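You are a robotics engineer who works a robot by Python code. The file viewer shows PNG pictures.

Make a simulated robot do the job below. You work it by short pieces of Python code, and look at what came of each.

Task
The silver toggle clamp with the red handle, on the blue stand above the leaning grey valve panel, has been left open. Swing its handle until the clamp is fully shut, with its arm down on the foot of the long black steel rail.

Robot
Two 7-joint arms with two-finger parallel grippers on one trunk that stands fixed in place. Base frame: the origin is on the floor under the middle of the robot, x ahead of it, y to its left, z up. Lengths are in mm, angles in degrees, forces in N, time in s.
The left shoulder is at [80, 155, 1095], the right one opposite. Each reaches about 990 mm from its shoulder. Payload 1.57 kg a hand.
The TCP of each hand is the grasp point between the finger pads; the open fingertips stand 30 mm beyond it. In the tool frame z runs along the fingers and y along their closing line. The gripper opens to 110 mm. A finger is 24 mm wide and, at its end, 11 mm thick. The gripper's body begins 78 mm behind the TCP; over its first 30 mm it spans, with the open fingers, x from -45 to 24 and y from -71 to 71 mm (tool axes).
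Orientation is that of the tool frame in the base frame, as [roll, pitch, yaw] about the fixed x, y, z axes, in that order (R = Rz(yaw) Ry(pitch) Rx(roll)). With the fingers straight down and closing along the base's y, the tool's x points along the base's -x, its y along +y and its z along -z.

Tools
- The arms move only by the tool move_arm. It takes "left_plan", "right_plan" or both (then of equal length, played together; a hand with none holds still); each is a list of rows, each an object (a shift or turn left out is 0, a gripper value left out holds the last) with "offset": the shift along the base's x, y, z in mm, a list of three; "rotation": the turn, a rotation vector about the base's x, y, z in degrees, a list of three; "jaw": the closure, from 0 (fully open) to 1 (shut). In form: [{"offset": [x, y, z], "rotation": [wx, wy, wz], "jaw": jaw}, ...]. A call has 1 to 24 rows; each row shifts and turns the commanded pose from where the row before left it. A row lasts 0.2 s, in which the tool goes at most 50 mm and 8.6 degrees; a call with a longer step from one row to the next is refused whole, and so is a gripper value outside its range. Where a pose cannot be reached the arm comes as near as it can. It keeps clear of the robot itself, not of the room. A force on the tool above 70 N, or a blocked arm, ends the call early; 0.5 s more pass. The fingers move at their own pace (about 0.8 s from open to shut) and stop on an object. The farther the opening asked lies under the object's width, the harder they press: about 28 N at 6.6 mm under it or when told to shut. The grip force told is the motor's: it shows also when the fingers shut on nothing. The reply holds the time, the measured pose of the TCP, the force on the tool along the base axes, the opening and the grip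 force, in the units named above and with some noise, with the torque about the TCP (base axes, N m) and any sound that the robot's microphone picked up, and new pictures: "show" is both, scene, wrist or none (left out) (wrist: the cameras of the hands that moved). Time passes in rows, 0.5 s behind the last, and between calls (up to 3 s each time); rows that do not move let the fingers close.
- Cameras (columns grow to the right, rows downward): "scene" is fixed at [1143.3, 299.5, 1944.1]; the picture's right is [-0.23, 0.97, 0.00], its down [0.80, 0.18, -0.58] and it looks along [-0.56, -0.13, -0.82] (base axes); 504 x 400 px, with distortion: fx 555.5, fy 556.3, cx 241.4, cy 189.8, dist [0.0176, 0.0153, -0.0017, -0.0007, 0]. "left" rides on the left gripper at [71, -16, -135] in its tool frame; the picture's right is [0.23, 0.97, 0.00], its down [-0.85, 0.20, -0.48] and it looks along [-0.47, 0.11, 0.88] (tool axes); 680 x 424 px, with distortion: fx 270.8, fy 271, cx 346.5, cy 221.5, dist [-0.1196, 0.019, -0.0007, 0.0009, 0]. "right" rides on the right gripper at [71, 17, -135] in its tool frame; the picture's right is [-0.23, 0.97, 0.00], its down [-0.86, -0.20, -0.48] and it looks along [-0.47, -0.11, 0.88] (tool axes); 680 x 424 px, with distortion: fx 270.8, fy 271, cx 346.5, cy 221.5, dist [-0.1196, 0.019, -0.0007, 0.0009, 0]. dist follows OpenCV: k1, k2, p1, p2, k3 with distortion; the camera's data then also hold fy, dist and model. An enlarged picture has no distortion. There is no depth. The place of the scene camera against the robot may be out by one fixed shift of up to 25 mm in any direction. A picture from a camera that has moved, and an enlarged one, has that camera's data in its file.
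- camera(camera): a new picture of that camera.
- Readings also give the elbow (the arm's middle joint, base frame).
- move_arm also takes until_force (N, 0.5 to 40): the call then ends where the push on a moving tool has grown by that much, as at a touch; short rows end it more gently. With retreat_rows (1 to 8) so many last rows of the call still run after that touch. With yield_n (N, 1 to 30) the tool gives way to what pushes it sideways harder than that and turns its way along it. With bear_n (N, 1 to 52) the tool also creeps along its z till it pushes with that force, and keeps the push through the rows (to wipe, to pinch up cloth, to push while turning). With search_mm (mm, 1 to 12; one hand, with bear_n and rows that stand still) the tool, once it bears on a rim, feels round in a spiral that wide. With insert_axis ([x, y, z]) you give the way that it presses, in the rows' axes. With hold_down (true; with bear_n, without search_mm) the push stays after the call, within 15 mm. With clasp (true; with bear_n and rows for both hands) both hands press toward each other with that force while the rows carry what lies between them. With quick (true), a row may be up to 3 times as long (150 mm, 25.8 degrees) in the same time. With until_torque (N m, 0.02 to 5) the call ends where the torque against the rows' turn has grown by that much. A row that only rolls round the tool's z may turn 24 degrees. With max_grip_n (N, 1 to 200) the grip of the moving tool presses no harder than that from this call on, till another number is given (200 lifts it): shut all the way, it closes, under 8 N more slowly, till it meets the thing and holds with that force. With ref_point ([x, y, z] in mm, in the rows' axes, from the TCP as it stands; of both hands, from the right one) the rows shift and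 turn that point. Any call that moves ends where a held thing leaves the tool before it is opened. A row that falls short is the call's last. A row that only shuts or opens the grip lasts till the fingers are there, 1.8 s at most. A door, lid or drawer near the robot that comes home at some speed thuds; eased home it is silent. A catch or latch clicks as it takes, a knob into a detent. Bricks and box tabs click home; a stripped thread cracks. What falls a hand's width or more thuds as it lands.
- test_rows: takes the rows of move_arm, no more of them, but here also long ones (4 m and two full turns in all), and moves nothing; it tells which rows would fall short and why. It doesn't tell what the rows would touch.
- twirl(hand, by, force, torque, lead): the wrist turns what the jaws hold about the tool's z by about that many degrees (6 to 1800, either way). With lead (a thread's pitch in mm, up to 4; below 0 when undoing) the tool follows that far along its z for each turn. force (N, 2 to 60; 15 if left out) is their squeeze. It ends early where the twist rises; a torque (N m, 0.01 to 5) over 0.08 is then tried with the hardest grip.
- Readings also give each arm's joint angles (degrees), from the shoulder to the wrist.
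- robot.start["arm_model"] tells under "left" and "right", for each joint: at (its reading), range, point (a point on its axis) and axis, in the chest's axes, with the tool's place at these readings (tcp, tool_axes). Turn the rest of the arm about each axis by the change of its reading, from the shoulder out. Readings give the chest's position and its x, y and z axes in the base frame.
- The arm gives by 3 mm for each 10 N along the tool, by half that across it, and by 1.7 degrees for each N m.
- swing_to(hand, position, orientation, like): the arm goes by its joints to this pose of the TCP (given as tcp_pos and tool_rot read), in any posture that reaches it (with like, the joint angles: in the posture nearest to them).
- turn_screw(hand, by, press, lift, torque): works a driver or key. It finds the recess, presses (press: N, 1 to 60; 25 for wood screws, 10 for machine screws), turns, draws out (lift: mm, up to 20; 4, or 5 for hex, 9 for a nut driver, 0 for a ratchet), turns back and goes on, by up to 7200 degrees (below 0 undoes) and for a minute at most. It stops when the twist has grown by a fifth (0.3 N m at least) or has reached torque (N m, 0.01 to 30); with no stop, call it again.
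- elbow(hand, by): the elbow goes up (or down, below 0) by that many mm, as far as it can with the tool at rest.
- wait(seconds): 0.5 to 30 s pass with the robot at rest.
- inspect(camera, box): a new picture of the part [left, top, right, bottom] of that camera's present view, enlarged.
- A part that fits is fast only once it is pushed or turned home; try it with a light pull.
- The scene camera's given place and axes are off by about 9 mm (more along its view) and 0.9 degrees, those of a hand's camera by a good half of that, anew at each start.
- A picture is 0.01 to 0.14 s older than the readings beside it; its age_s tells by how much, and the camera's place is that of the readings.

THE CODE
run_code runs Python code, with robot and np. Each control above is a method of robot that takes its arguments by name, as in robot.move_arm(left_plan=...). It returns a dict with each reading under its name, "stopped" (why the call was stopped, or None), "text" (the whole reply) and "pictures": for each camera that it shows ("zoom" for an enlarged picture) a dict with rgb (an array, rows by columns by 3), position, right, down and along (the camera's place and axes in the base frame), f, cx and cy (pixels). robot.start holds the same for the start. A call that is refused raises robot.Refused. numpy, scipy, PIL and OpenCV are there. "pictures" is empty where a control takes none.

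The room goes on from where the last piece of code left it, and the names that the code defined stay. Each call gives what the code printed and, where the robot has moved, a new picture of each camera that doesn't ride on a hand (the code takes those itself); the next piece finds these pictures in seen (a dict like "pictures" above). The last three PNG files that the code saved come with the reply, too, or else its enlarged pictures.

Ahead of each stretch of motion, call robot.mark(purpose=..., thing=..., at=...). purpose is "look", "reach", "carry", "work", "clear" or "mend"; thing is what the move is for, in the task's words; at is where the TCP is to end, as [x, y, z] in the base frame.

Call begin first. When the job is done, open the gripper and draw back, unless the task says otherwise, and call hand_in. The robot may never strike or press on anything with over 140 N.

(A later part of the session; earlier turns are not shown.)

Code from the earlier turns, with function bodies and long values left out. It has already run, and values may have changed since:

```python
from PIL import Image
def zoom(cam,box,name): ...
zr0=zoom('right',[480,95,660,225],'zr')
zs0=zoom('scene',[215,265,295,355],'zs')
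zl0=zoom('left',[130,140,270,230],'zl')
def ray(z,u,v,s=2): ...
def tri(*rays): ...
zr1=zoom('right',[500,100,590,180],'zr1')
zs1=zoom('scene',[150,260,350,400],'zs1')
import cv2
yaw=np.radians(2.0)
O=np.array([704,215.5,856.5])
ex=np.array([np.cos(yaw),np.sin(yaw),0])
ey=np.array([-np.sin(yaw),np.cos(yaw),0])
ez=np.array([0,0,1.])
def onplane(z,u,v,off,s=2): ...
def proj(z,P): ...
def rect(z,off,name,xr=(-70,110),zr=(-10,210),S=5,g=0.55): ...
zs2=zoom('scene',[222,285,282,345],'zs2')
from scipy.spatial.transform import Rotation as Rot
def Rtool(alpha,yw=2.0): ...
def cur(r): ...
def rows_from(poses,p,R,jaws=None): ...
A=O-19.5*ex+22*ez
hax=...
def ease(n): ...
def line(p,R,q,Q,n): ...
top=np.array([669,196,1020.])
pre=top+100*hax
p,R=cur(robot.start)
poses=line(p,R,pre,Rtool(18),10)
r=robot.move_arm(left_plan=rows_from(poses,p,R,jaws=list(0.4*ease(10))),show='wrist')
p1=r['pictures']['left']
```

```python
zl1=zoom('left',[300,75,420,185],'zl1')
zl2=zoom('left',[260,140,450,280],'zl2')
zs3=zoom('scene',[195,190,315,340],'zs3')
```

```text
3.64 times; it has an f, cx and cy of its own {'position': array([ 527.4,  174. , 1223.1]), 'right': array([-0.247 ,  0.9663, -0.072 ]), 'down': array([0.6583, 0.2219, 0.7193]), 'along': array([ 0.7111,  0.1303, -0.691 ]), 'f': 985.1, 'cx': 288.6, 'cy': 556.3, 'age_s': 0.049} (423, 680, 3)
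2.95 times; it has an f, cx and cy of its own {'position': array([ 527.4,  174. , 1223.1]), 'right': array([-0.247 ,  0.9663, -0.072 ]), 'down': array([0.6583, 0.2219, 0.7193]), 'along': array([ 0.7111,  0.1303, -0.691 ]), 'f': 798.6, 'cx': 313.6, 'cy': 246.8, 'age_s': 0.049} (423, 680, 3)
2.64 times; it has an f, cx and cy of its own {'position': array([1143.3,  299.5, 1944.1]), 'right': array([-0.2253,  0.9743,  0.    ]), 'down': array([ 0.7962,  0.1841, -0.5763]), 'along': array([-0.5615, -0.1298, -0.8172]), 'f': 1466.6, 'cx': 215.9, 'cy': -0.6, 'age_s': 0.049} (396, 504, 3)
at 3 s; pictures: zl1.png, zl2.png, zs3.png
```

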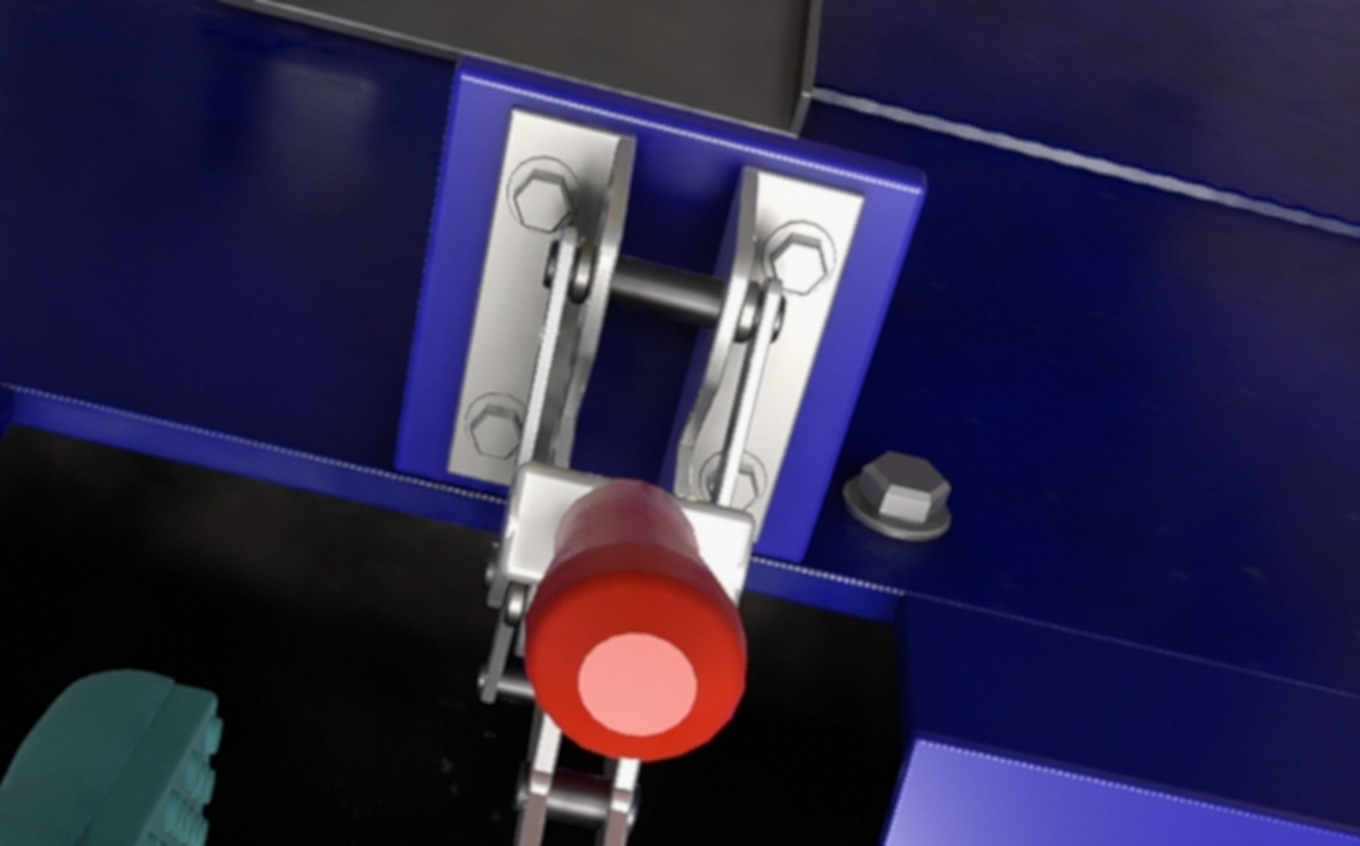

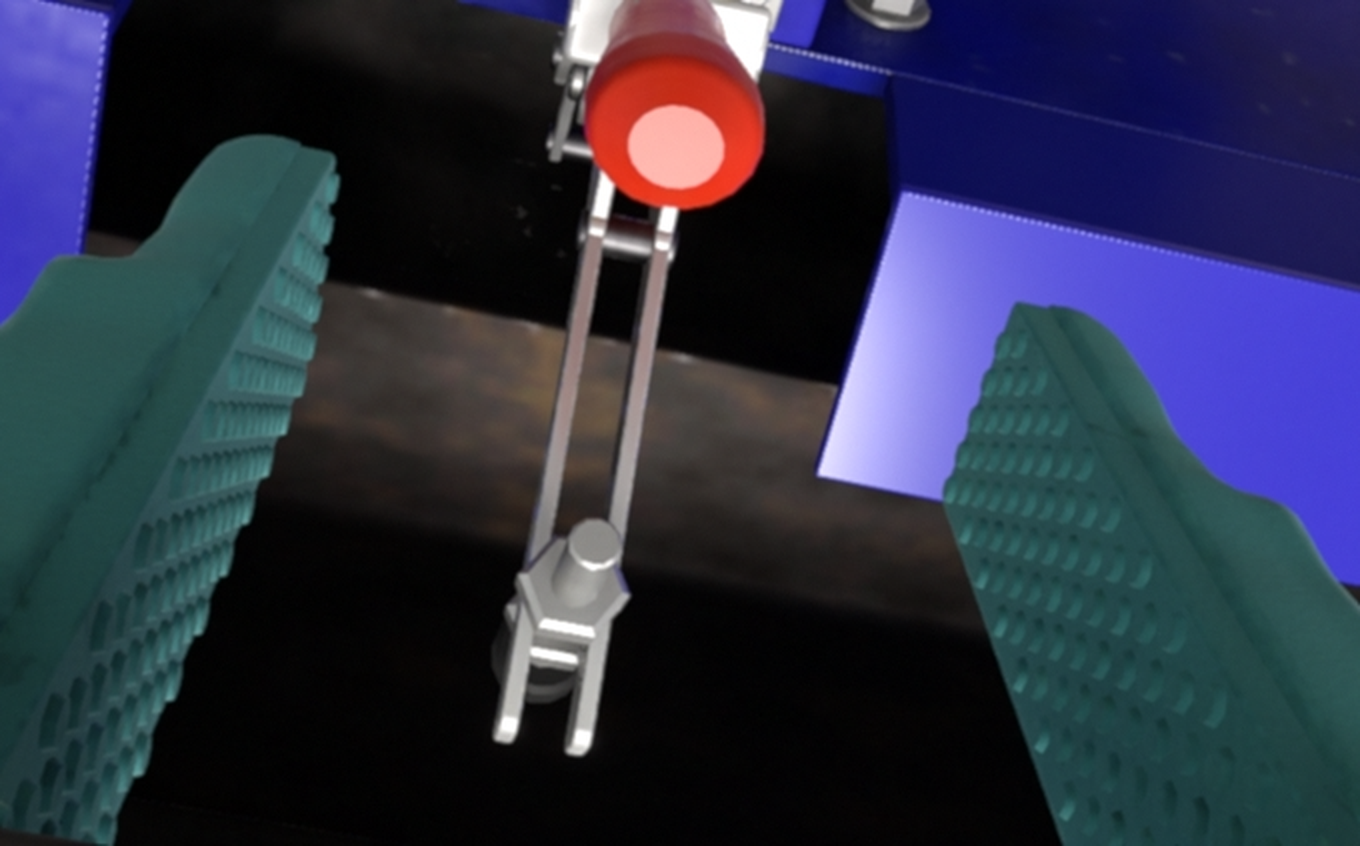

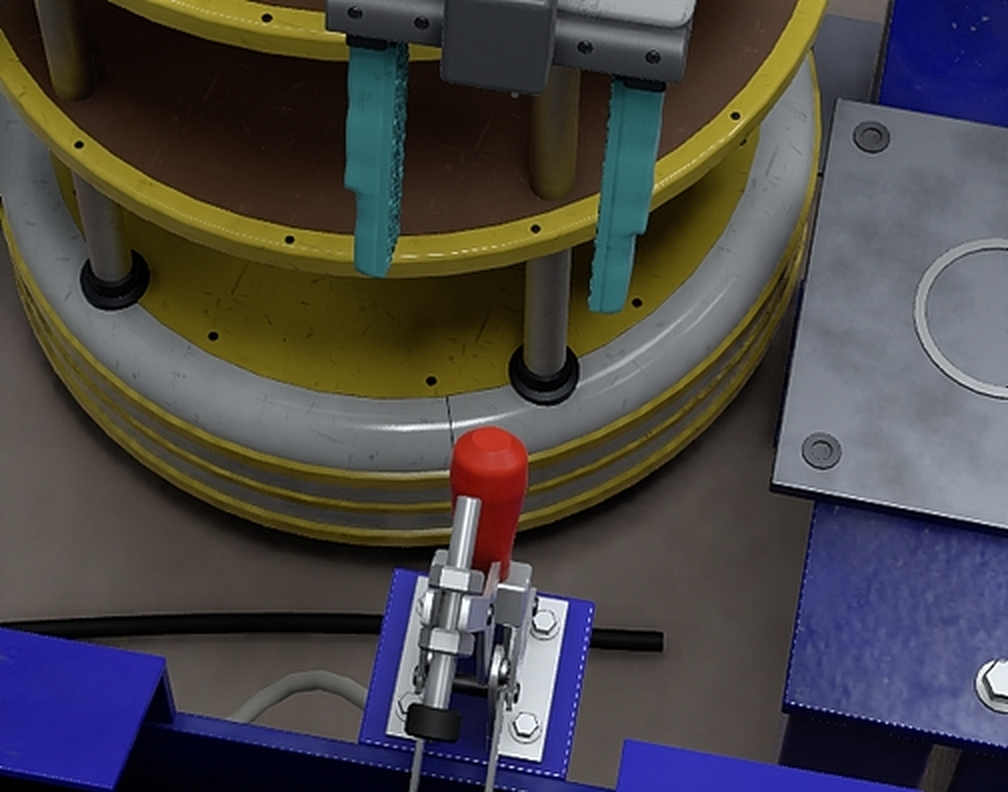

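```python
from scipy.optimize import least_squares
r1=r
pL0,RL0=cur(robot.start); pL1,RL1=cur(r1)
RR0=Rot.from_euler('xyz',robot.start['right_tool_rot'],degrees=True)
views={'zr0':(zr0,'R',RR0),'zr1':(zr1,'R',RR0),'zs0':(zs0,'S',Rot.identity()),'zs2':(zs2,'S',Rot.identity()),'zs3':(zs3,'S',Rot.identity()),'zs1':(zs1,'S',Rot.identity()),'zl0':(zl0,'L',RL0),'zl1':(zl1,'L',RL1),'zl2':(zl2,'L',RL1)}
obs={'top':{'zr0':(819,276),'zs0':(483,73),'zl1':(637,684),'zl0':(402,592)},
'spindle':{'zr0':(961,541),'zs0':(446,170),'zl2':(594,543)},
'baseNR':{'zr1':(323,211),'zs2':(328,185),'zl0':(677,255),'zl1':(513,110)},
'baseNL':{'zr1':(694,116),'zs2':(704,250),'zl1':(863,197)},
'baseFR':{'zr1':(308,580),'zs2':(248,579),'zl1':(448,471)},
'blueNR':{'zr1':(258,210),'zs2':(272,168),'zl0':(640,231),'zl1':(462,75)},
'blueNL':{'zr1':(742,82),'zs2':(768,253),'zl1':(921,189)},
'boltFR':{'zr1':(368,513),'zl1':(495,433)},
'boltNR':{'zr1':(382,271),'zl1':(541,203)},
'AR':{'zr1':(462,292),'zl1':(548,265)},
'AL':{'zs2':(626,260),'zl1':(782,320)},
'FR':{'zr1':(400,765),'zs0':(334,717),'zl1':(480,681)},
'ER':{'zr1':(869,644),'zl2':(580,232)},
'shelfL':{'zr0':(696,399),'zs0':(706,573),'zl2':(902,192)},
'shelfLfar':{'zr0':(728,648),'zs1':(621,580),'zl2':(818,474)},
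'shelfR':{'zs1':(205,359),'zl0':(168,582)},
'tipR':{'zr0':(908,758),'zs0':(378,352),'zl2':(506,733)},
'tipL':{'zr0':(980,745),'zs0':(438,362),'zl2':(577,746)},
'fR':{'zl2':(332,185),'zs3':(386,268)},
'fL':{'zl2':(1008,335),'zs3':(590,302)},
}
names=list(obs)
def camfix(vn,x):
    z,c,Rm=views[vn]; i={'L':0,'R':6,'S':12}[c]
    dR=Rot.from_rotvec(Rm.apply(x[i+3:i+6]),degrees=True)
    z2=dict(z); z2['position']=z['position']+Rm.apply(x[i:i+3])
    for k in('right','down','along'): z2[k]=dR.apply(z[k])
    return z2
def res(x):
    out=[];P=dict(zip(names,x[18:].reshape(-1,3)))
    cams={vn:camfix(vn,x) for vn in views}
    for n in names:
        for vn,uv in obs[n].items():
            sg=(8 if vn=='zl2' else 5) if n in('fR','fL') else (6 if (n=='top' and vn=='zl0') else 2.5)
            out+=list((proj(cams[vn],P[n])*2+.5-uv)/sg)
    out+=list(x[0:3]/3)+list(x[3:6]/.35)+list(x[6:9]/3)+list(x[9:12]/.35)+list(x[12:15]/12)+list(x[15:18]/.6)
    out+=list((P['fR']-(pL1+RL1.apply([0,-33.5,30])))/1.5)+list((P['fL']-(pL1+RL1.apply([0,33.5,30])))/1.5)
    out+=[(P['baseNR'][2]-P['baseNL'][2])/.5,(P['baseNR'][2]-P['baseFR'][2])/.5,(P['AR'][2]-P['AL'][2])/.5]
    return np.array(out)
x0=np.concatenate([np.zeros(18)]+[tri(*[ray(views[vn][0],*uv) for vn,uv in obs[n].items()])[0] for n in names])
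s=least_squares(res,x0); xs=s.x
print(xs[:18].round(2).reshape(3,6),np.sqrt(np.mean(s.fun**2)))
P=dict(zip(names,xs[18:].reshape(-1,3)))
sd=np.sqrt(np.diag(np.linalg.inv(s.jac.T@s.jac)))[18:].reshape(-1,3)
for n,e in zip(names,sd): print(n,P[n].round(1),e.round(1))
for a,b in[('baseNR','baseNL'),('blueNR','blueNL'),('shelfR','shelfL'),('AR','AL')]:
    d=P[b]-P[a];print(a,np.degrees(np.arctan2(-d[0],d[1])).round(2))
d=(P['tipR']+P['tipL'])/2-P['top'];print(np.degrees(np.arctan2(d[1],d[0])))
```

```text
[[-12.39  -0.03   8.19  -0.1   -0.24   0.78]
 [  1.48  -3.58 -12.35   0.03   0.15  -0.  ]
 [-24.05 -15.62  -3.21  -0.41  -0.25  -0.71]] 0.8199025370680506
top [ 670.8  199.3 1025.6] [1.3 1.2 1.5]
spindle [ 712.8  200.  1065.5] [1.3 1.2 1.4]
baseNR [664.8 170.3 885.6] [1.5 1.3 2.2]
baseNL [663.2 229.  885.6] [1.5 1.5 2.2]
baseFR [729.  172.3 885.7] [1.6 1.4 2.2]
blueNR [662.7 161.2 882.5] [1.5 1.3 2.2]
blueNL [660.4 238.4 882.5] [1.5 1.5 2.3]
boltFR [717.  178.9 890.8] [1.6 1.4 2.4]
boltNR [675.7 177.9 890.5] [1.5 1.4 2.3]
AR [677.7 180.9 907.4] [1.5 1.3 2.1]
AL [676.6 219.2 907.4] [1.5 1.4 2.1]
FR [765.4 186.6 894.7] [1.7 1.4 2.3]
ER [718.2 192.2 987.4] [1.5 1.3 1.8]
shelfL [730.7 261.2 932.6] [1.5 1.6 2.1]
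shelfLfar [793.6 262.8 957.7] [1.7 1.6 2.1]
shelfR [735.1  92.3 932. ] [1.7 1.4 2.6]
tipR [ 754.7  195.8 1072. ] [1.4 1.2 1.4]
tipL [ 754.2  207.6 1072.5] [1.4 1.2 1.4]
fR [ 645.2  159.1 1086.9] [1.2 1.1 1.2]
fL [ 643.1  229.8 1087.9] [1.1 1.1 1.2]
baseNR 1.55
blueNR 1.71
shelfR 1.51
AR 1.76
1.6711485138410584
at 3 s; pictures: none, as the robot has not moved
```

```python
obs_f={k:obs.pop(k) for k in('fR','fL')}
names=list(obs)
def res(x):
    out=[];P=dict(zip(names,x[18:].reshape(-1,3)))
    cams={vn:camfix(vn,x) for vn in views}
    for n in names:
        for vn,uv in obs[n].items():
            sg=(6 if (n=='top' and vn=='zl0') else 2.5)
            out+=list((proj(cams[vn],P[n])*2+.5-uv)/sg)
    out+=list(x[0:3]/3)+list(x[3:6]/.35)+list(x[6:9]/3)+list(x[9:12]/.35)+list(x[12:15]/12)+list(x[15:18]/.6)
    out+=[(P['baseNR'][2]-P['baseNL'][2])/.5,(P['baseNR'][2]-P['baseFR'][2])/.5,(P['AR'][2]-P['AL'][2])/.5]
    return np.array(out)
x0=np.concatenate([np.zeros(18)]+[tri(*[ray(views[vn][0],*uv) for vn,uv in obs[n].items()])[0] for n in names])
s=least_squares(res,x0); xs=s.x
print(xs[:18].round(2).reshape(3,6),np.sqrt(np.mean(s.fun**2)))
P=dict(zip(names,xs[18:].reshape(-1,3)))
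sd=np.sqrt(np.diag(np.linalg.inv(s.jac.T@s.jac)))[18:].reshape(-1,3)
for n,e in zip(names,sd): print(n,P[n].round(1),e.round(1))
zr3=zoom('right',[560,80,680,180],'zr3')
views['zr3']=(zr3,'R',RR0)
def overlay(vn,name,p,R,w):
    c=camfix(vn,xs); im=cv2.resize(c['rgb'],None,fx=2,fy=2,interpolation=cv2.INTER_CUBIC)
    im=(255*(im/255.)**.7).astype(np.uint8)
    for sy in(-1,1):
        pts=np.array([[12,sy*w/2,-60],[12,sy*w/2,30],[-12,sy*w/2,30],[-12,sy*w/2,-60]])
        uv=(proj(c,p+R.apply(pts))*2+.5).astype(np.int32); cv2.polylines(im,[uv],False,(255,255,0),1)
        for zz in(0,30):
            uv=(proj(c,p+R.apply([0,sy*w/2,zz]))*2+.5).astype(int);cv2.circle(im,tuple(int(a) for a in uv),4,(255,0,255),-1)
    Image.fromarray(im).save(name+'.png')
for vn in('zl2','zs3','zr3'): overlay(vn,'o'+vn,pL1,RL1,67.1)
```

```text
[[-4.600e+00  2.840e+00  1.096e+01 -3.700e-01  5.000e-02  4.500e-01]
 [ 5.320e+00 -2.500e+00 -7.910e+00 -2.000e-02  4.800e-01 -4.000e-01]
 [-2.441e+01 -1.094e+01 -5.890e+00 -2.200e-01 -1.000e-02 -3.100e-01]] 0.6751717828102591
top [ 664.   203.4 1018.5] [2.5 2.7 2.5]
spindle [ 706.5  204.4 1058.5] [2.5 2.7 2.4]
baseNR [657.4 174.6 877.1] [2.7 2.8 3.3]
baseNL [655.4 233.8 877.2] [2.7 3.1 3.3]
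baseFR [722.2 177.  877.1] [2.8 2.9 3.3]
blueNR [655.4 165.4 874. ] [2.7 2.8 3.3]
blueNL [652.5 243.2 874.2] [2.7 3.1 3.4]
boltFR [710.  183.6 882.1] [2.8 3.  3.5]
boltNR [668.4 182.3 882.1] [2.7 2.9 3.4]
AR [670.5 185.4 899.2] [2.7 2.9 3.2]
AL [669.1 223.9 899.2] [2.7 3.  3.2]
FR [758.7 191.7 885.9] [2.9 3.  3.4]
ER [711.6 196.8 979.7] [2.7 2.8 2.8]
shelfL [723.4 266.5 924.6] [2.8 3.2 3.1]
shelfLfar [786.9 268.5 949.5] [2.9 3.3 3.1]
shelfR [729.   96.3 923.4] [2.8 2.7 3.6]
tipR [ 748.7  200.5 1064.8] [2.7 2.7 2.4]
tipL [ 748.2  212.3 1065.4] [2.7 2.8 2.4]
3.33 times; it has an f, cx and cy of its own {'position': array([ 562.2,  -79. , 1316.7]), 'right': array([ 2.279e-01,  9.736e-01, -6.000e-04]), 'down': array([ 0.8551, -0.1999,  0.4785]), 'along': array([ 0.4658, -0.1096, -0.8781]), 'f': 902.8, 'cx': -722.2, 'cy': 572.7, 'age_s': 0.051} (423, 680, 3)
at 3 s; pictures: ozl2.png, ozs3.png, ozr3.png
```

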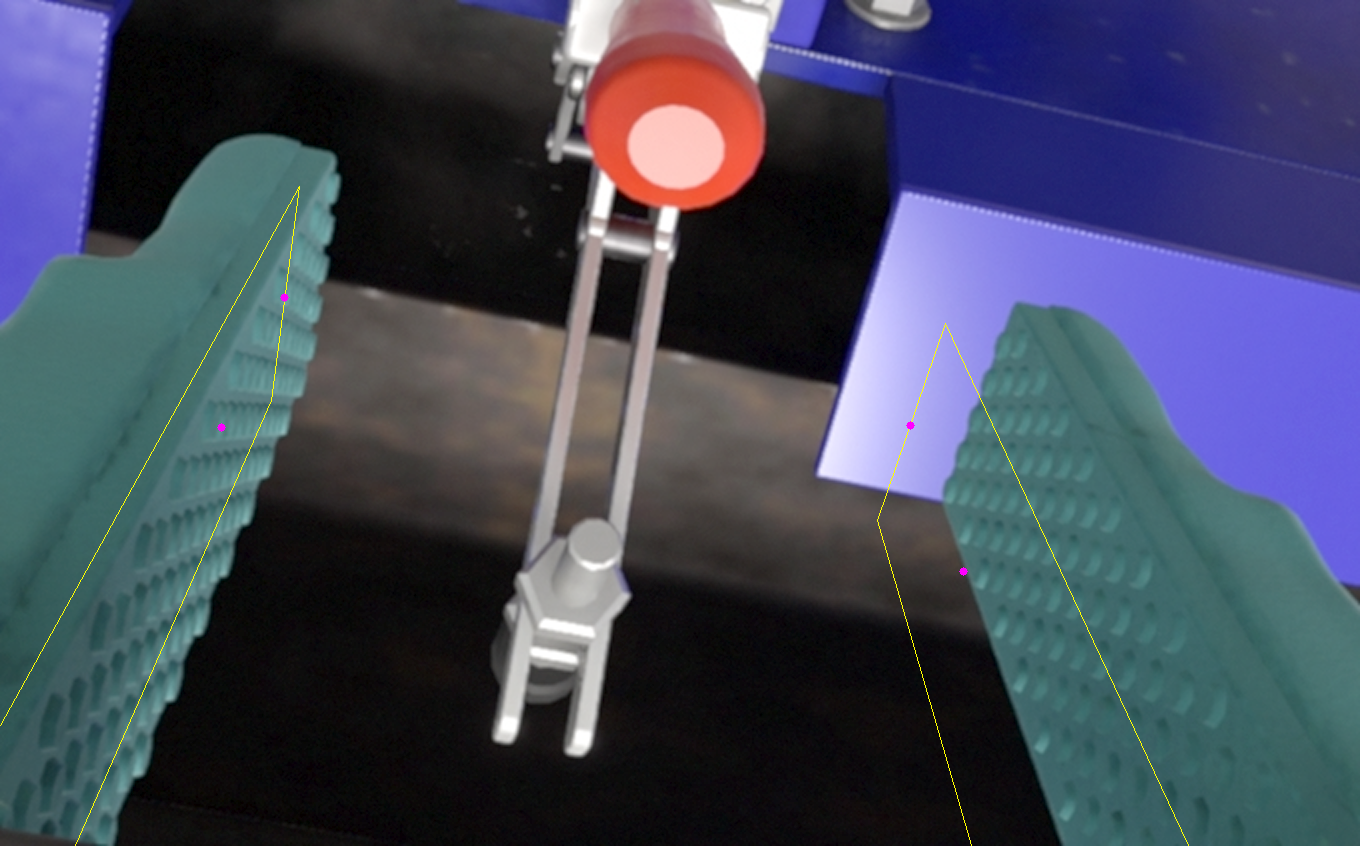

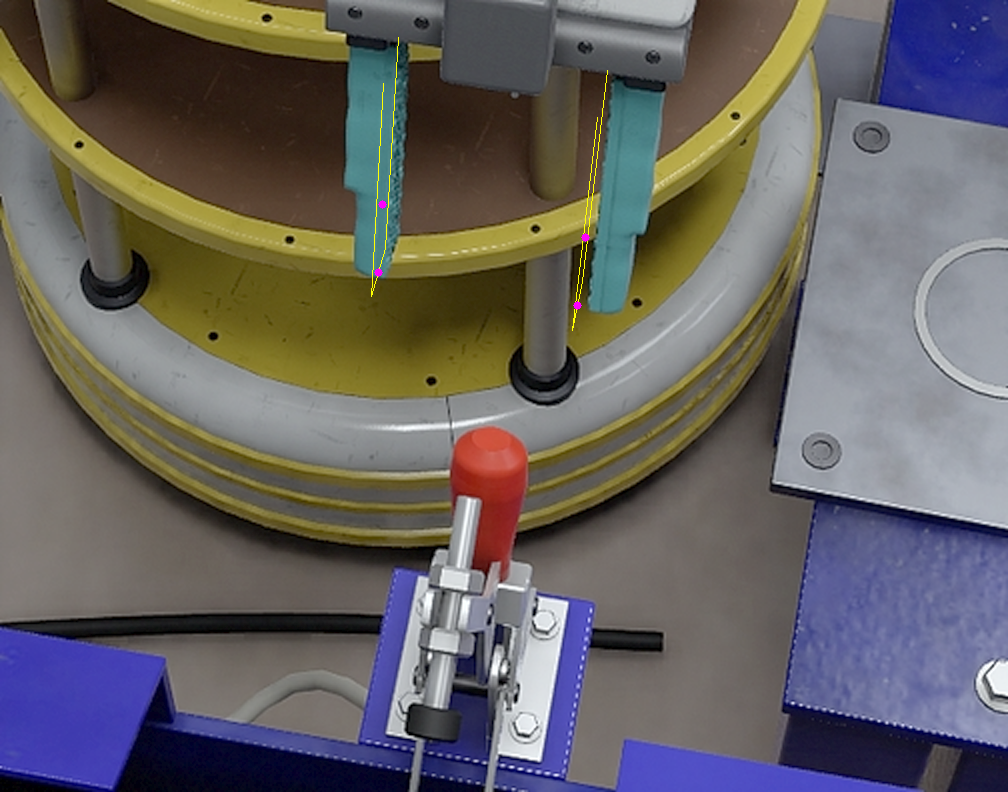

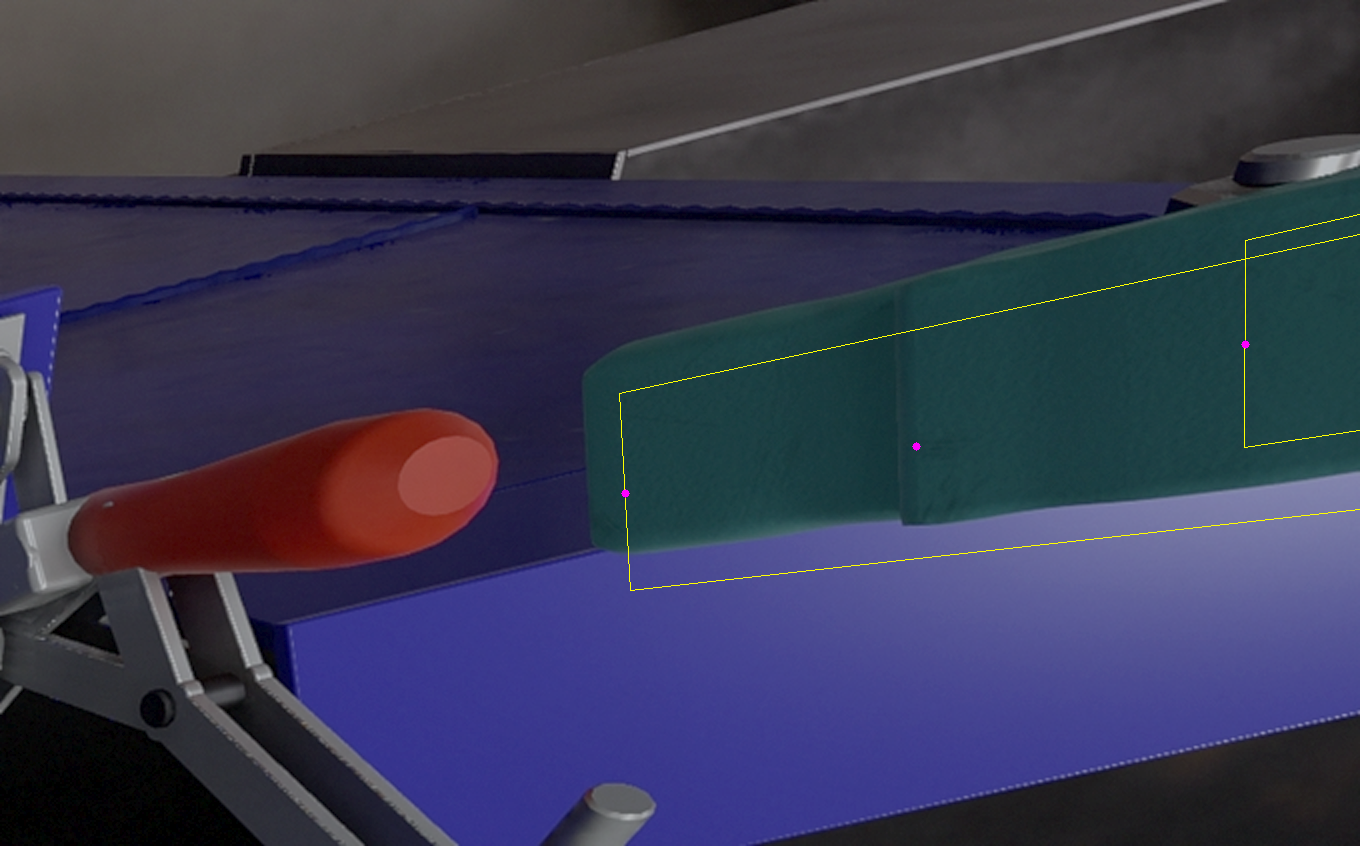

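```python
anch=[('zl2',[12,-33.5,30],(338,158),10),('zl2',[-12,-33.5,30],(306,380),15),('zl2',[12,33.5,30],(1012,303),10),('zl2',[-12,33.5,30],(944,497),10),
('zs3',[0,-33.5,30],(391,258),5),('zs3',[0,33.5,30],(592,292),5),('zr3',[0,-38,30],(585,455),12)]
def res2(x):
    out=[];P=dict(zip(names,x[24:].reshape(-1,3)))
    cams={vn:camfix(vn,x) for vn in views}
    c=cams['zl0'];c['position']=c['position']+x[18:21];dR=Rot.from_rotvec(x[21:24],degrees=True)
    for k in('right','down','along'): c[k]=dR.apply(c[k])
    for n in names:
        for vn,uv in obs[n].items():
            sg=(6 if (n=='top' and vn=='zl0') else 2.5)
            out+=list((proj(cams[vn],P[n])*2+.5-uv)/sg)
    for vn,q,uv,sg in anch: out+=list((proj(cams[vn],pL1+RL1.apply(q))*2+.5-uv)/sg)
    out+=list(x[0:3]/4)+list(x[3:6]/.4)+list(x[6:9]/5)+list(x[9:12]/.5)+list(x[12:15]/15)+list(x[15:18]/.6)+list(x[18:21]/2.5)+list(x[21:24]/.3)
    out+=[(P['baseNR'][2]-P['baseNL'][2])/.5,(P['baseNR'][2]-P['baseFR'][2])/.5,(P['AR'][2]-P['AL'][2])/.5]
    return np.array(out)
s=least_squares(res2,np.concatenate([xs[:18],np.zeros(6),xs[18:]])); x2=s.x
print(x2[:24].round(2).reshape(4,6),np.sqrt(np.mean(s.fun**2)))
P=dict(zip(names,x2[24:].reshape(-1,3)))
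sd=np.sqrt(np.diag(np.linalg.inv(s.jac.T@s.jac)))[24:].reshape(-1,3)
for n,e in zip(names,sd): print(n,P[n].round(1),e.round(1))
A=(P['AR']+P['AL'])/2; print('A',A,'top in tool',RL1.inv().apply(P['top']-pL1))
yaw=np.radians(1.8);ex=np.array([np.cos(yaw),np.sin(yaw),0]);ey=np.array([-np.sin(yaw),np.cos(yaw),0])
O=A.copy()
rect(camfix('zr0',x2),0,'r0',xr=(-60,130),zr=(-30,190))
```

```text
[[-9.210e+00 -6.700e-01  1.306e+01 -1.900e-01 -1.000e-01  3.500e-01]
 [ 1.290e+00 -2.340e+00 -8.340e+00  2.800e-01  3.400e-01 -2.900e-01]
 [-2.680e+01 -1.218e+01 -1.287e+01 -4.500e-01 -1.500e-01 -3.100e-01]
 [ 2.100e-01 -1.000e-02  0.000e+00 -1.900e-01  6.000e-02  1.000e-02]] 0.631669838959429
top [ 668.4  199.4 1020.2] [0.8 0.7 1.2]
spindle [ 710.4  200.5 1059.9] [0.9 0.7 1. ]
baseNR [662.3 170.3 880. ] [1.2 1.  2.4]
baseNL [660.3 228.8 880. ] [1.2 1.2 2.4]
baseFR [726.5 172.6 880.1] [1.4 1.1 2.4]
blueNR [660.3 161.1 877. ] [1.2 1.1 2.4]
blueNL [657.5 238.1 876.9] [1.2 1.2 2.5]
boltFR [714.5 179.2 884.9] [1.4 1.2 2.5]
boltNR [673.1 177.9 885. ] [1.2 1.1 2.5]
AR [675.2 181.  901.8] [1.2 1.  2.2]
AL [673.8 219.1 901.8] [1.2 1.1 2.2]
FR [762.7 187.2 888.9] [1.6 1.2 2.4]
ER [715.7 192.6 981.8] [1.1 0.9 1.6]
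shelfL [727.6 261.5 926.9] [1.3 1.2 2.1]
shelfLfar [790.5 263.5 951.7] [1.7 1.3 2. ]
shelfR [733.2  93.  926.7] [1.5 1.4 2.7]
tipR [ 752.3  196.6 1066.3] [1.2 0.8 1.1]
tipL [ 751.8  208.3 1066.8] [1.2 0.8 1.1]
A [674.52675519 200.06189885 901.82247661] top in tool [ -0.78819869   4.87266496 102.22175414]
at 3 s; pictures: r0.png
```

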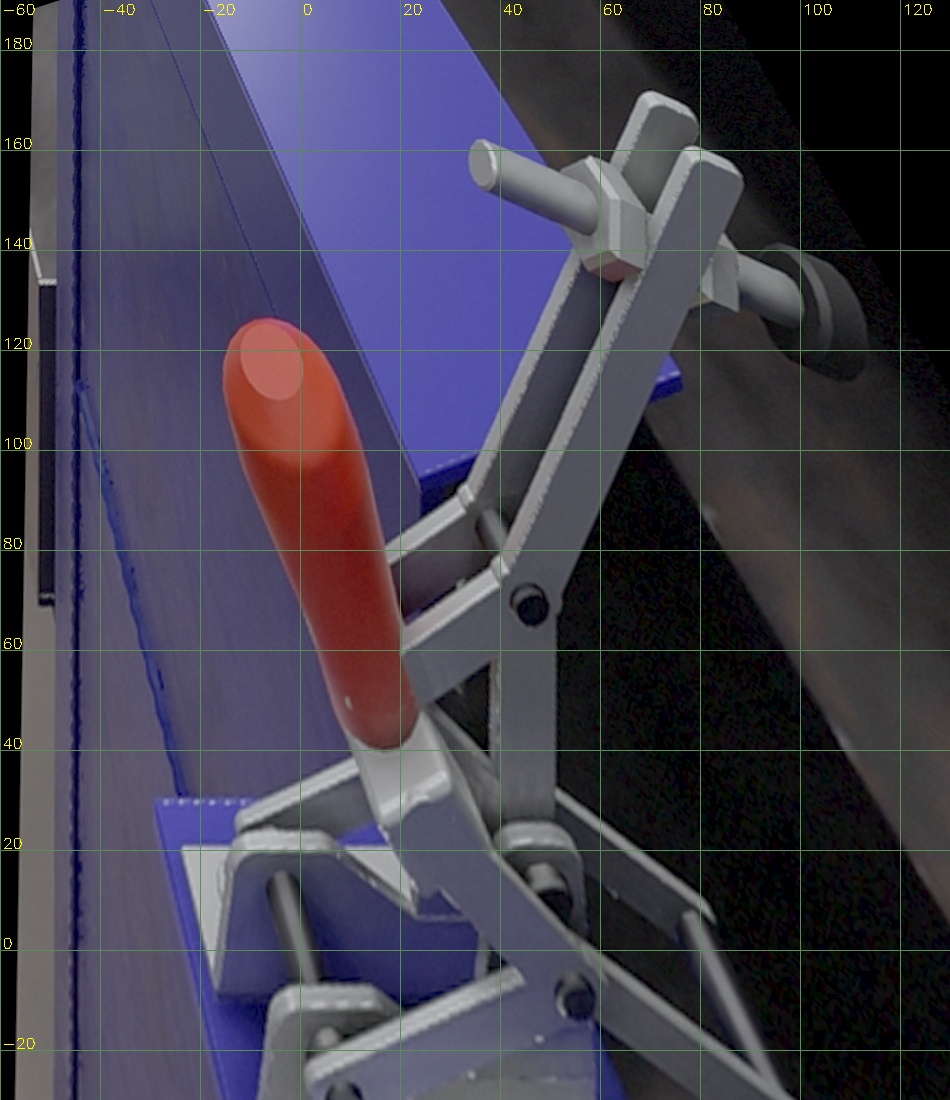

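```python
hax=-np.sin(np.radians(17))*ex+np.cos(np.radians(17))*ez
G=P['top']-15*hax
p,R=cur(r)
poses=line(p,R,G,Rtool(16,1.8),7)
robot.mark(purpose='reach',thing='red handle of the toggle clamp',at=[float(x) for x in G])
r=robot.move_arm(left_plan=rows_from(poses,p,R,jaws=list(0.4+0.15*ease(7))),show='wrist')
print(G);print(r['text'])
Image.fromarray(r['pictures']['left']['rgb']).resize((1360,848),Image.LANCZOS).save('left.png')
zr4=zoom('right',[480,80,680,225],'zr4')
zl4=zoom('left',[270,0,470,230],'zl4')
```

```text
[ 672.79123128  199.540205   1005.81609297]
t: 4.8
left_tcp_pos: [672.9, 199.4, 1003.9]
left_tool_rot: [179.9, 16.3, -178.3]
left_contact_force: [-0.4, 0.0, 0.6]
left_torque: [-0.03, 0.01, 0.0]
left_width: 49.7
left_grasp_force: 0.1
left_joint angles: [4.8, 28.2, 3.5, 98.8, -17.5, 37.2, 10.9]
left_elbow: [297.4, 225.5, 1417.7]
right_tcp_pos: [632.4, -97.2, 1181.0]
right_tool_rot: [-179.9, 0.0, 180.0]
right_contact_force: [0.3, 0.3, 0.0]
right_torque: [0.01, -0.02, 0.02]
right_width: 110.2
right_grasp_force: 0.1
right_joint angles: [-12.0, 26.4, -1.1, 72.6, -8.6, 82.7, 12.3]
right_elbow: [286.3, -166.9, 1436.0]
left joints allow a turn about the tool's z of: [210.0, -220.0]
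chest position: [84.9, 0.7, 1093.5]
chest axes: [[1.0, 0.0, -0.0036], [0.0, 1.0, -0.0003], [0.0036, 0.0003, 1.0]]
2.40 times; it has an f, cx and cy of its own {'position': array([ 562.2,  -79. , 1316.7]), 'right': array([ 2.279e-01,  9.736e-01, -6.000e-04]), 'down': array([ 0.855 , -0.1999,  0.4786]), 'along': array([ 0.4659, -0.1096, -0.878 ]), 'f': 649.4, 'cx': -311.5, 'cy': 411.9, 'age_s': 0.027} (423, 680, 3)
1.65 times; it has an f, cx and cy of its own {'position': array([ 564.9,  180.8, 1115.2]), 'right': array([-0.2507,  0.966 , -0.0625]), 'down': array([0.6783, 0.2213, 0.7007]), 'along': array([ 0.6907,  0.1332, -0.7107]), 'f': 447.8, 'cx': 295.8, 'cy': 408.8, 'age_s': 0.025} (423, 680, 3)
at 5 s; pictures: scene, left.png, zr4.png, zl4.png
```

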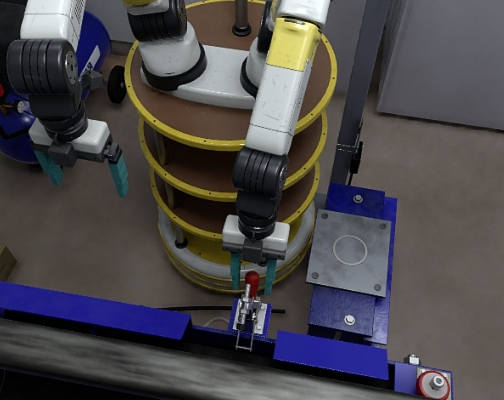

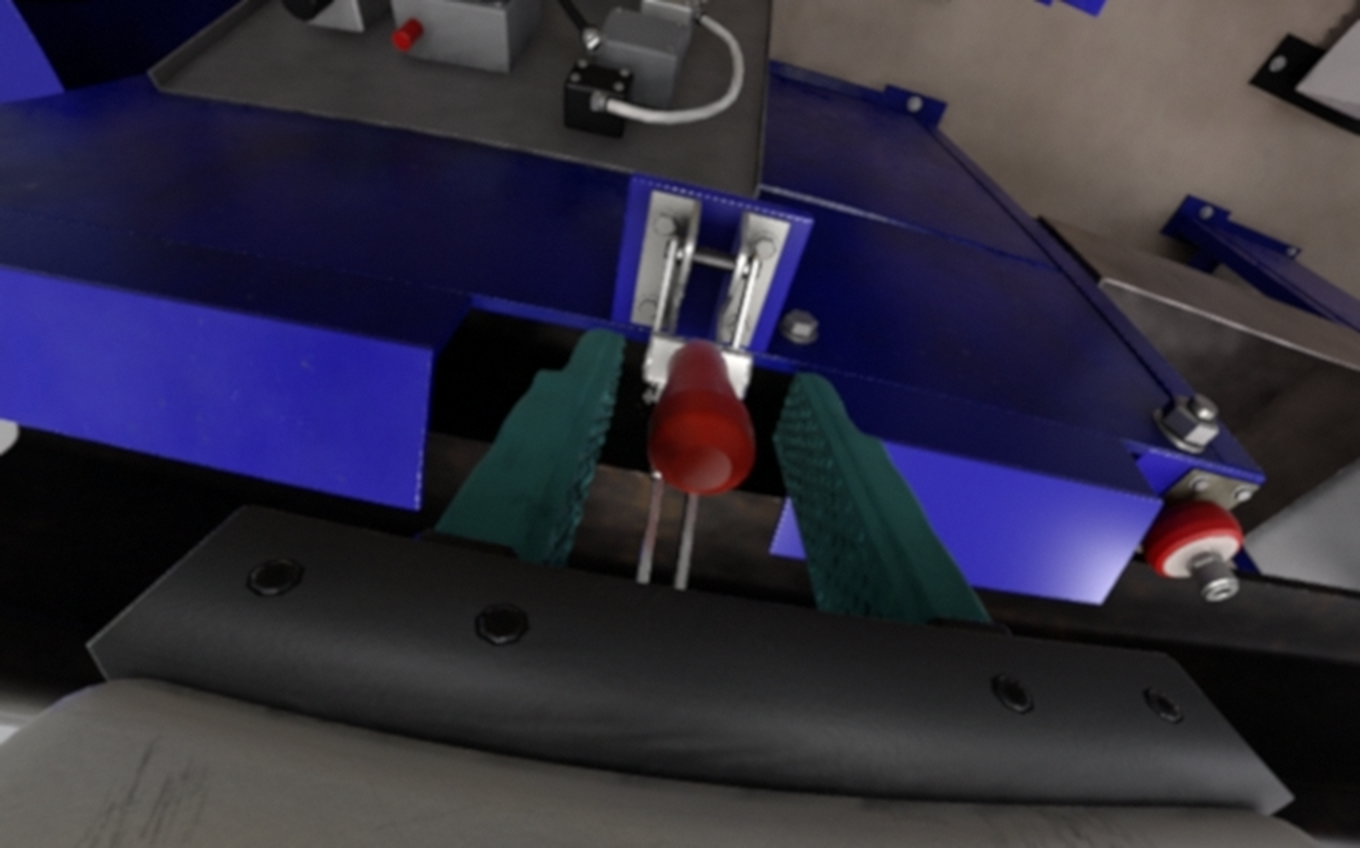

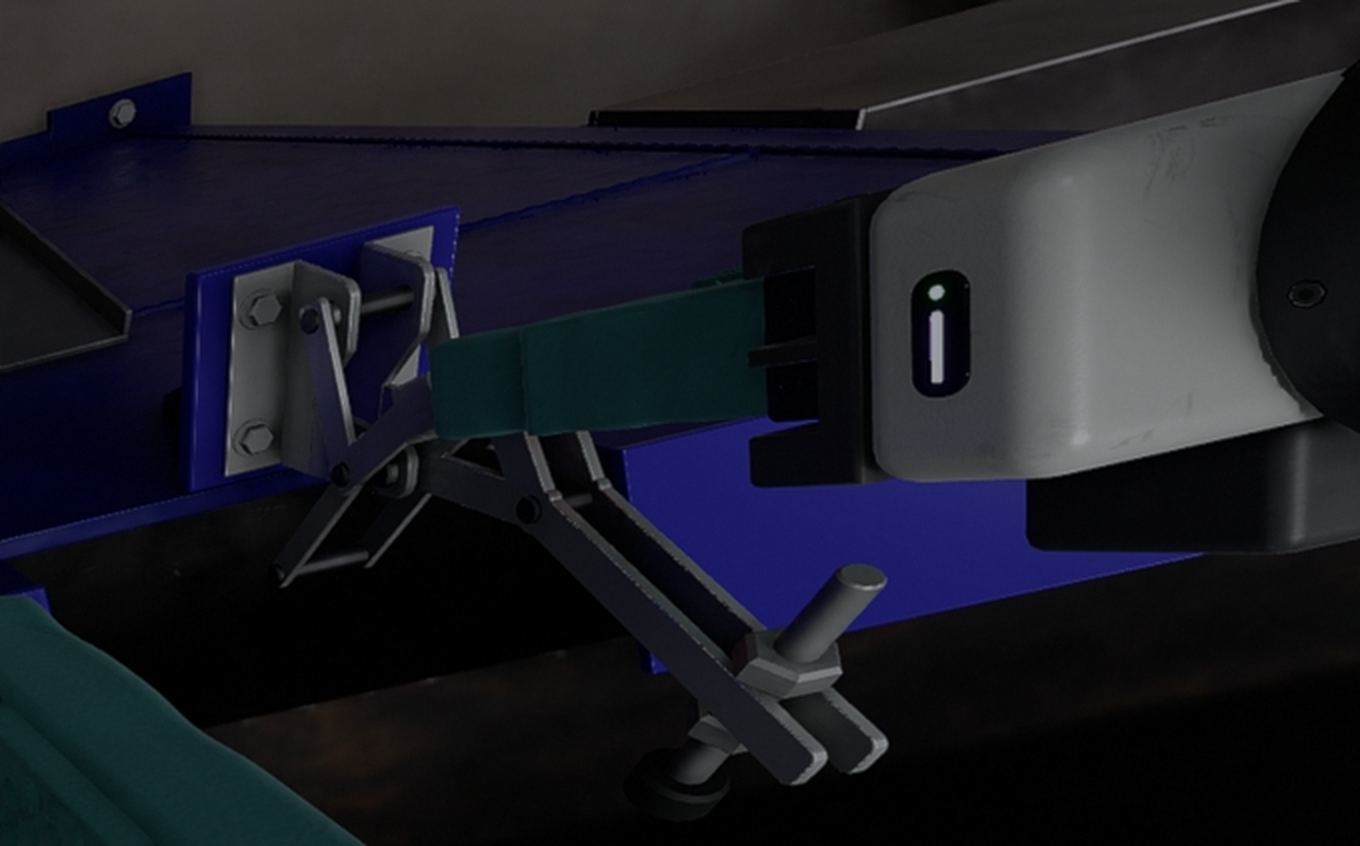

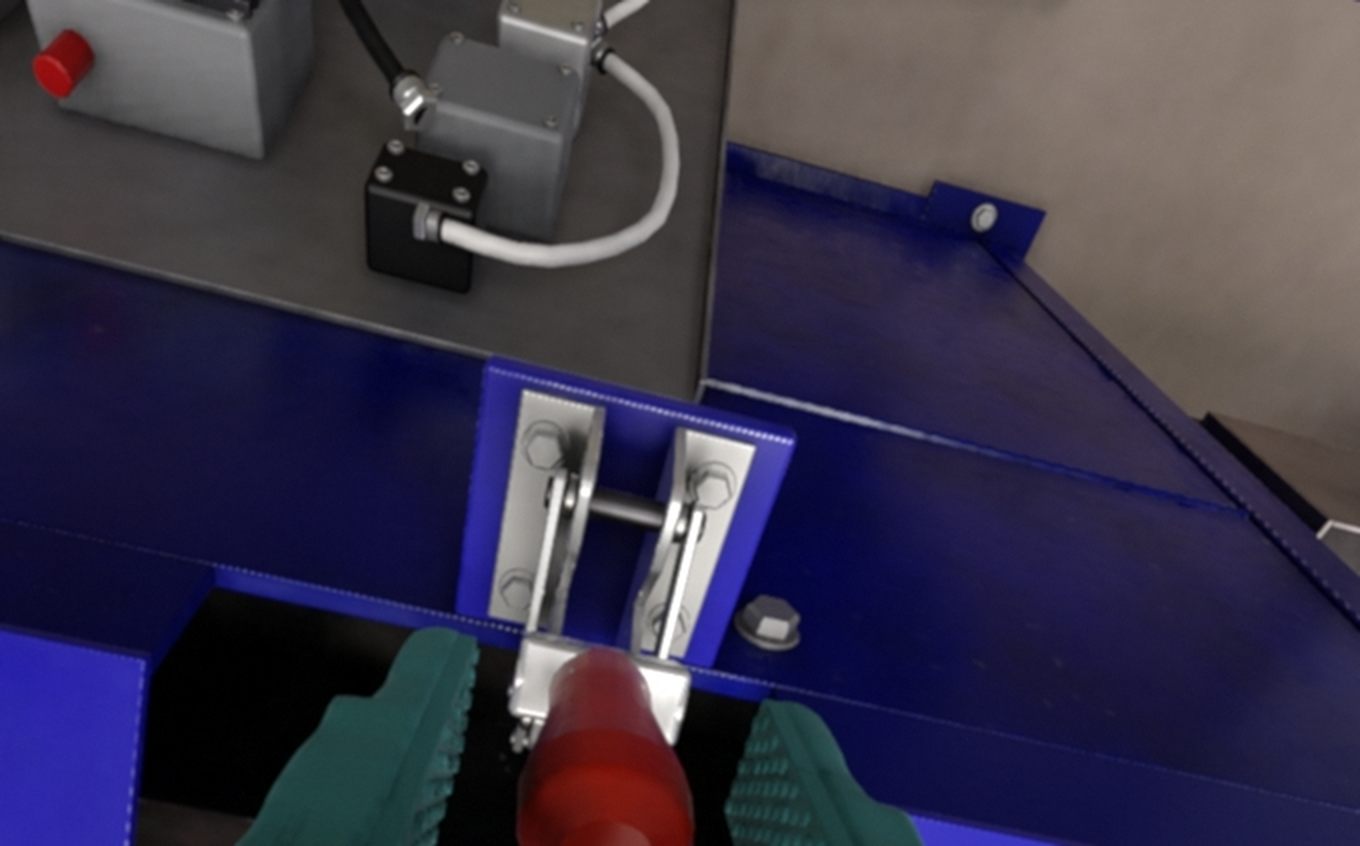

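```python
def brief(r):
    print({k:r[k] for k in('t','stopped','left_tcp_pos','left_tool_rot','left_contact_force','left_torque','left_width','left_grasp_force','left_joint angles')})
    for l in r['text'].split('\n'):
        if not l.startswith(('left_','right_','chest','t:')): print(l)
def arc(p,R,angs):
    out=[]
    for th in angs:
        Q=Rot.from_rotvec(-th*ey,degrees=True); out.append((A+Q.apply(p-A),Q*R))
    return out
r=robot.move_arm(left_plan=[{'jaw':1.0}]); brief(r)
pg,Rg=cur(r)
if 15<r['left_width']<35 and np.linalg.norm(r['left_contact_force'])<15:
    poses=arc(pg,Rg,[2,5,8,11,14,17,20])
    robot.mark(purpose='work',thing='red handle of the toggle clamp',at=[float(x) for x in poses[-1][0]])
    r=robot.move_arm(left_plan=rows_from(poses,pg,Rg),until_force=20,show='wrist'); brief(r)
    Image.fromarray(r['pictures']['left']['rgb']).resize((1360,848),Image.LANCZOS).save('left.png')
zr5=zoom('right',[470,80,660,225],'zr5')
```

```text
{'t': 6.0, 'stopped': None, 'left_tcp_pos': [672.8, 200.0, 1003.5], 'left_tool_rot': [-180.0, 16.2, -178.3], 'left_contact_force': [2.5, -0.4, 0.7], 'left_torque': [-0.18, -0.03, -0.11], 'left_width': 27.5, 'left_grasp_force': 28.4, 'left_joint angles': [4.8, 28.2, 3.6, 98.8, -17.4, 37.2, 10.9]}
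left joints allow a turn about the tool's z of: [210.0, -220.0]
{'t': 7.8, 'stopped': None, 'left_tcp_pos': [639.1, 199.6, 996.3], 'left_tool_rot': [179.8, 36.2, -178.3], 'left_contact_force': [3.8, 1.4, -0.3], 'left_torque': [-0.31, -0.1, -0.18], 'left_width': 27.5, 'left_grasp_force': 28.2, 'left_joint angles': [-12.4, 20.7, -18.4, 122.5, -30.2, 0.8, 26.0]}
left joints allow a turn about the tool's z of: [250.0, -260.0]
2.42 times; it has an f, cx and cy of its own {'position': array([ 562.4,  -78.9, 1316.7]), 'right': array([ 2.278e-01,  9.737e-01, -9.000e-04]), 'down': array([ 0.8553, -0.1997,  0.4782]), 'along': array([ 0.4655, -0.1098, -0.8783]), 'f': 655.6, 'cx': -271.0, 'cy': 412.3, 'age_s': 0.037} (423, 680, 3)
at 8 s; pictures: scene, left.png, zr5.png
```

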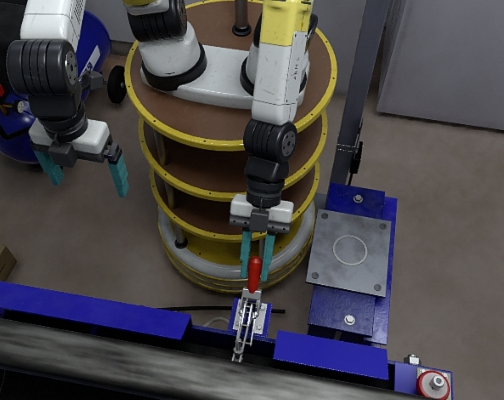

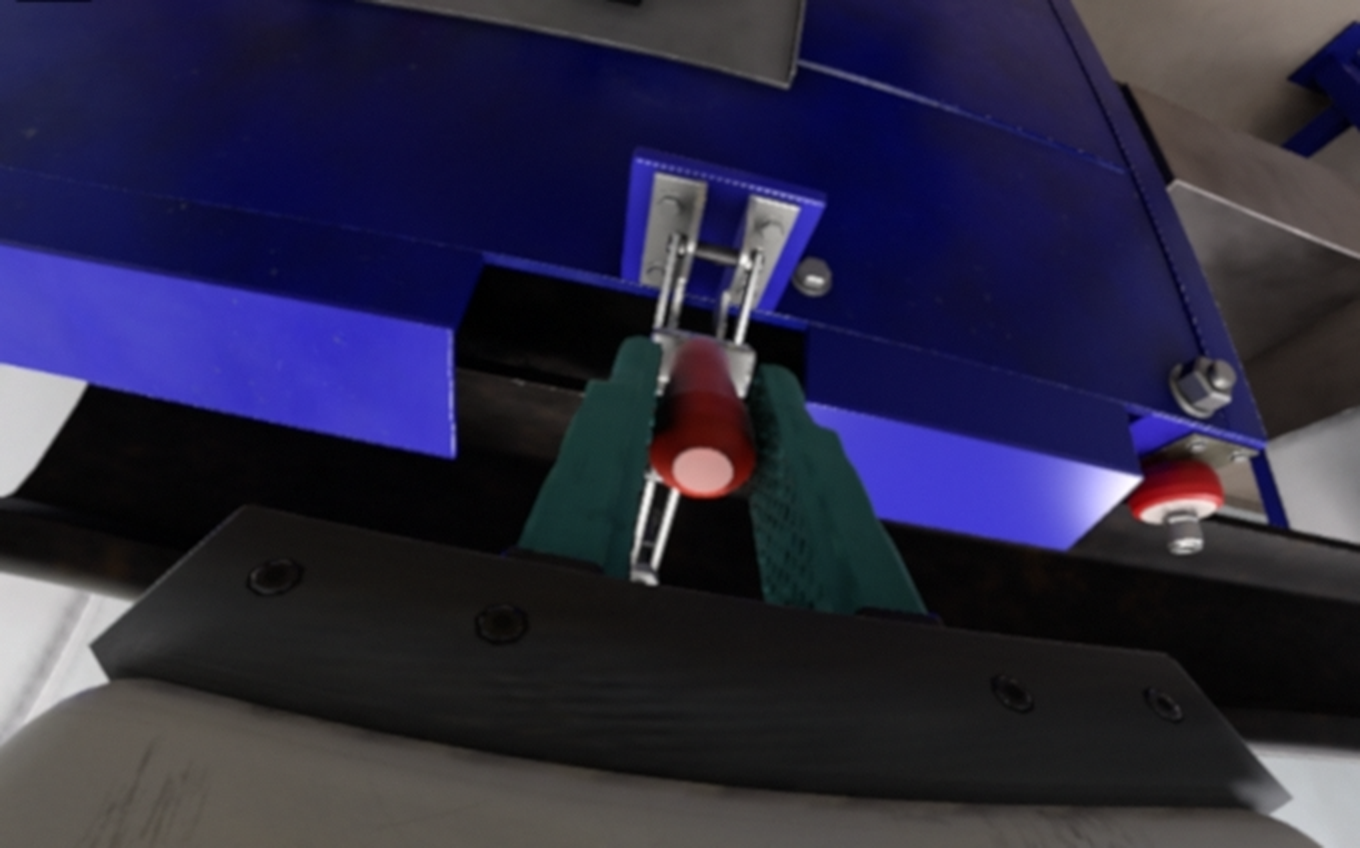

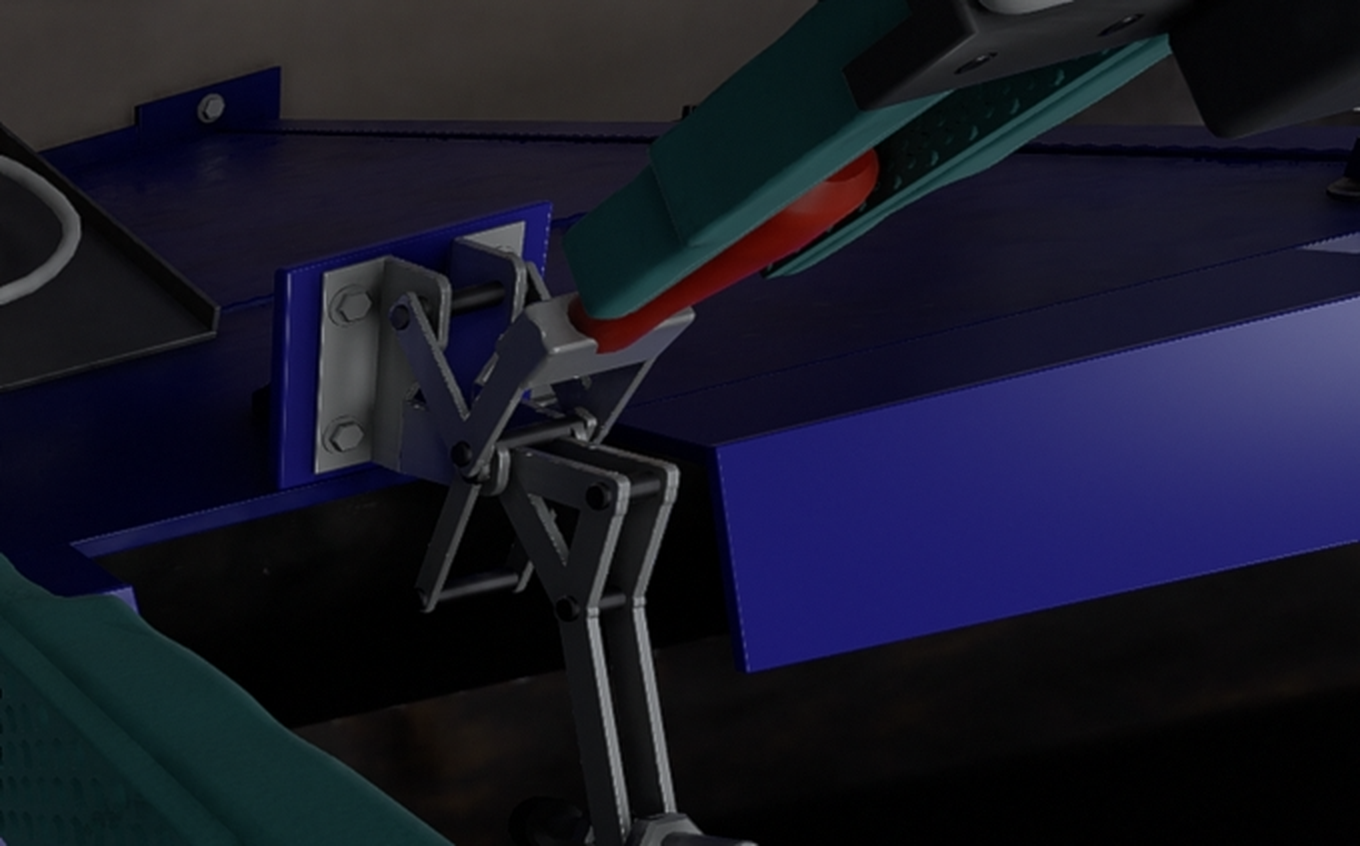

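```python
p,R=arc(pg,Rg,[20])[0]
t=robot.test_rows(left_plan=rows_from(arc(pg,Rg,np.arange(23,69,3)),p,R))['text'];print(t)
if 'every row' in t:
    poses=arc(pg,Rg,list(np.arange(22.5,50.1,2.5))+[52,54,55,56])
    robot.mark(purpose='work',thing='red handle of the toggle clamp',at=[float(x) for x in poses[-1][0]])
    r=robot.move_arm(left_plan=rows_from(poses,p,R),until_force=25,show='wrist'); brief(r)
    Image.fromarray(r['pictures']['left']['rgb']).resize((1360,848),Image.LANCZOS).save('left.png')
    zr6=zoom('right',[460,70,640,230],'zr6')
    zs6=zoom('scene',[190,250,310,390],'zs6')
```

```text
left hand would fall short: row 12, 13 (row 12: joint 4 at its end (1 is at the shoulder); short by 3.0 mm and 2.0 degrees; another posture of the arm reaches the last pose)
at 8 s; pictures: scene
```

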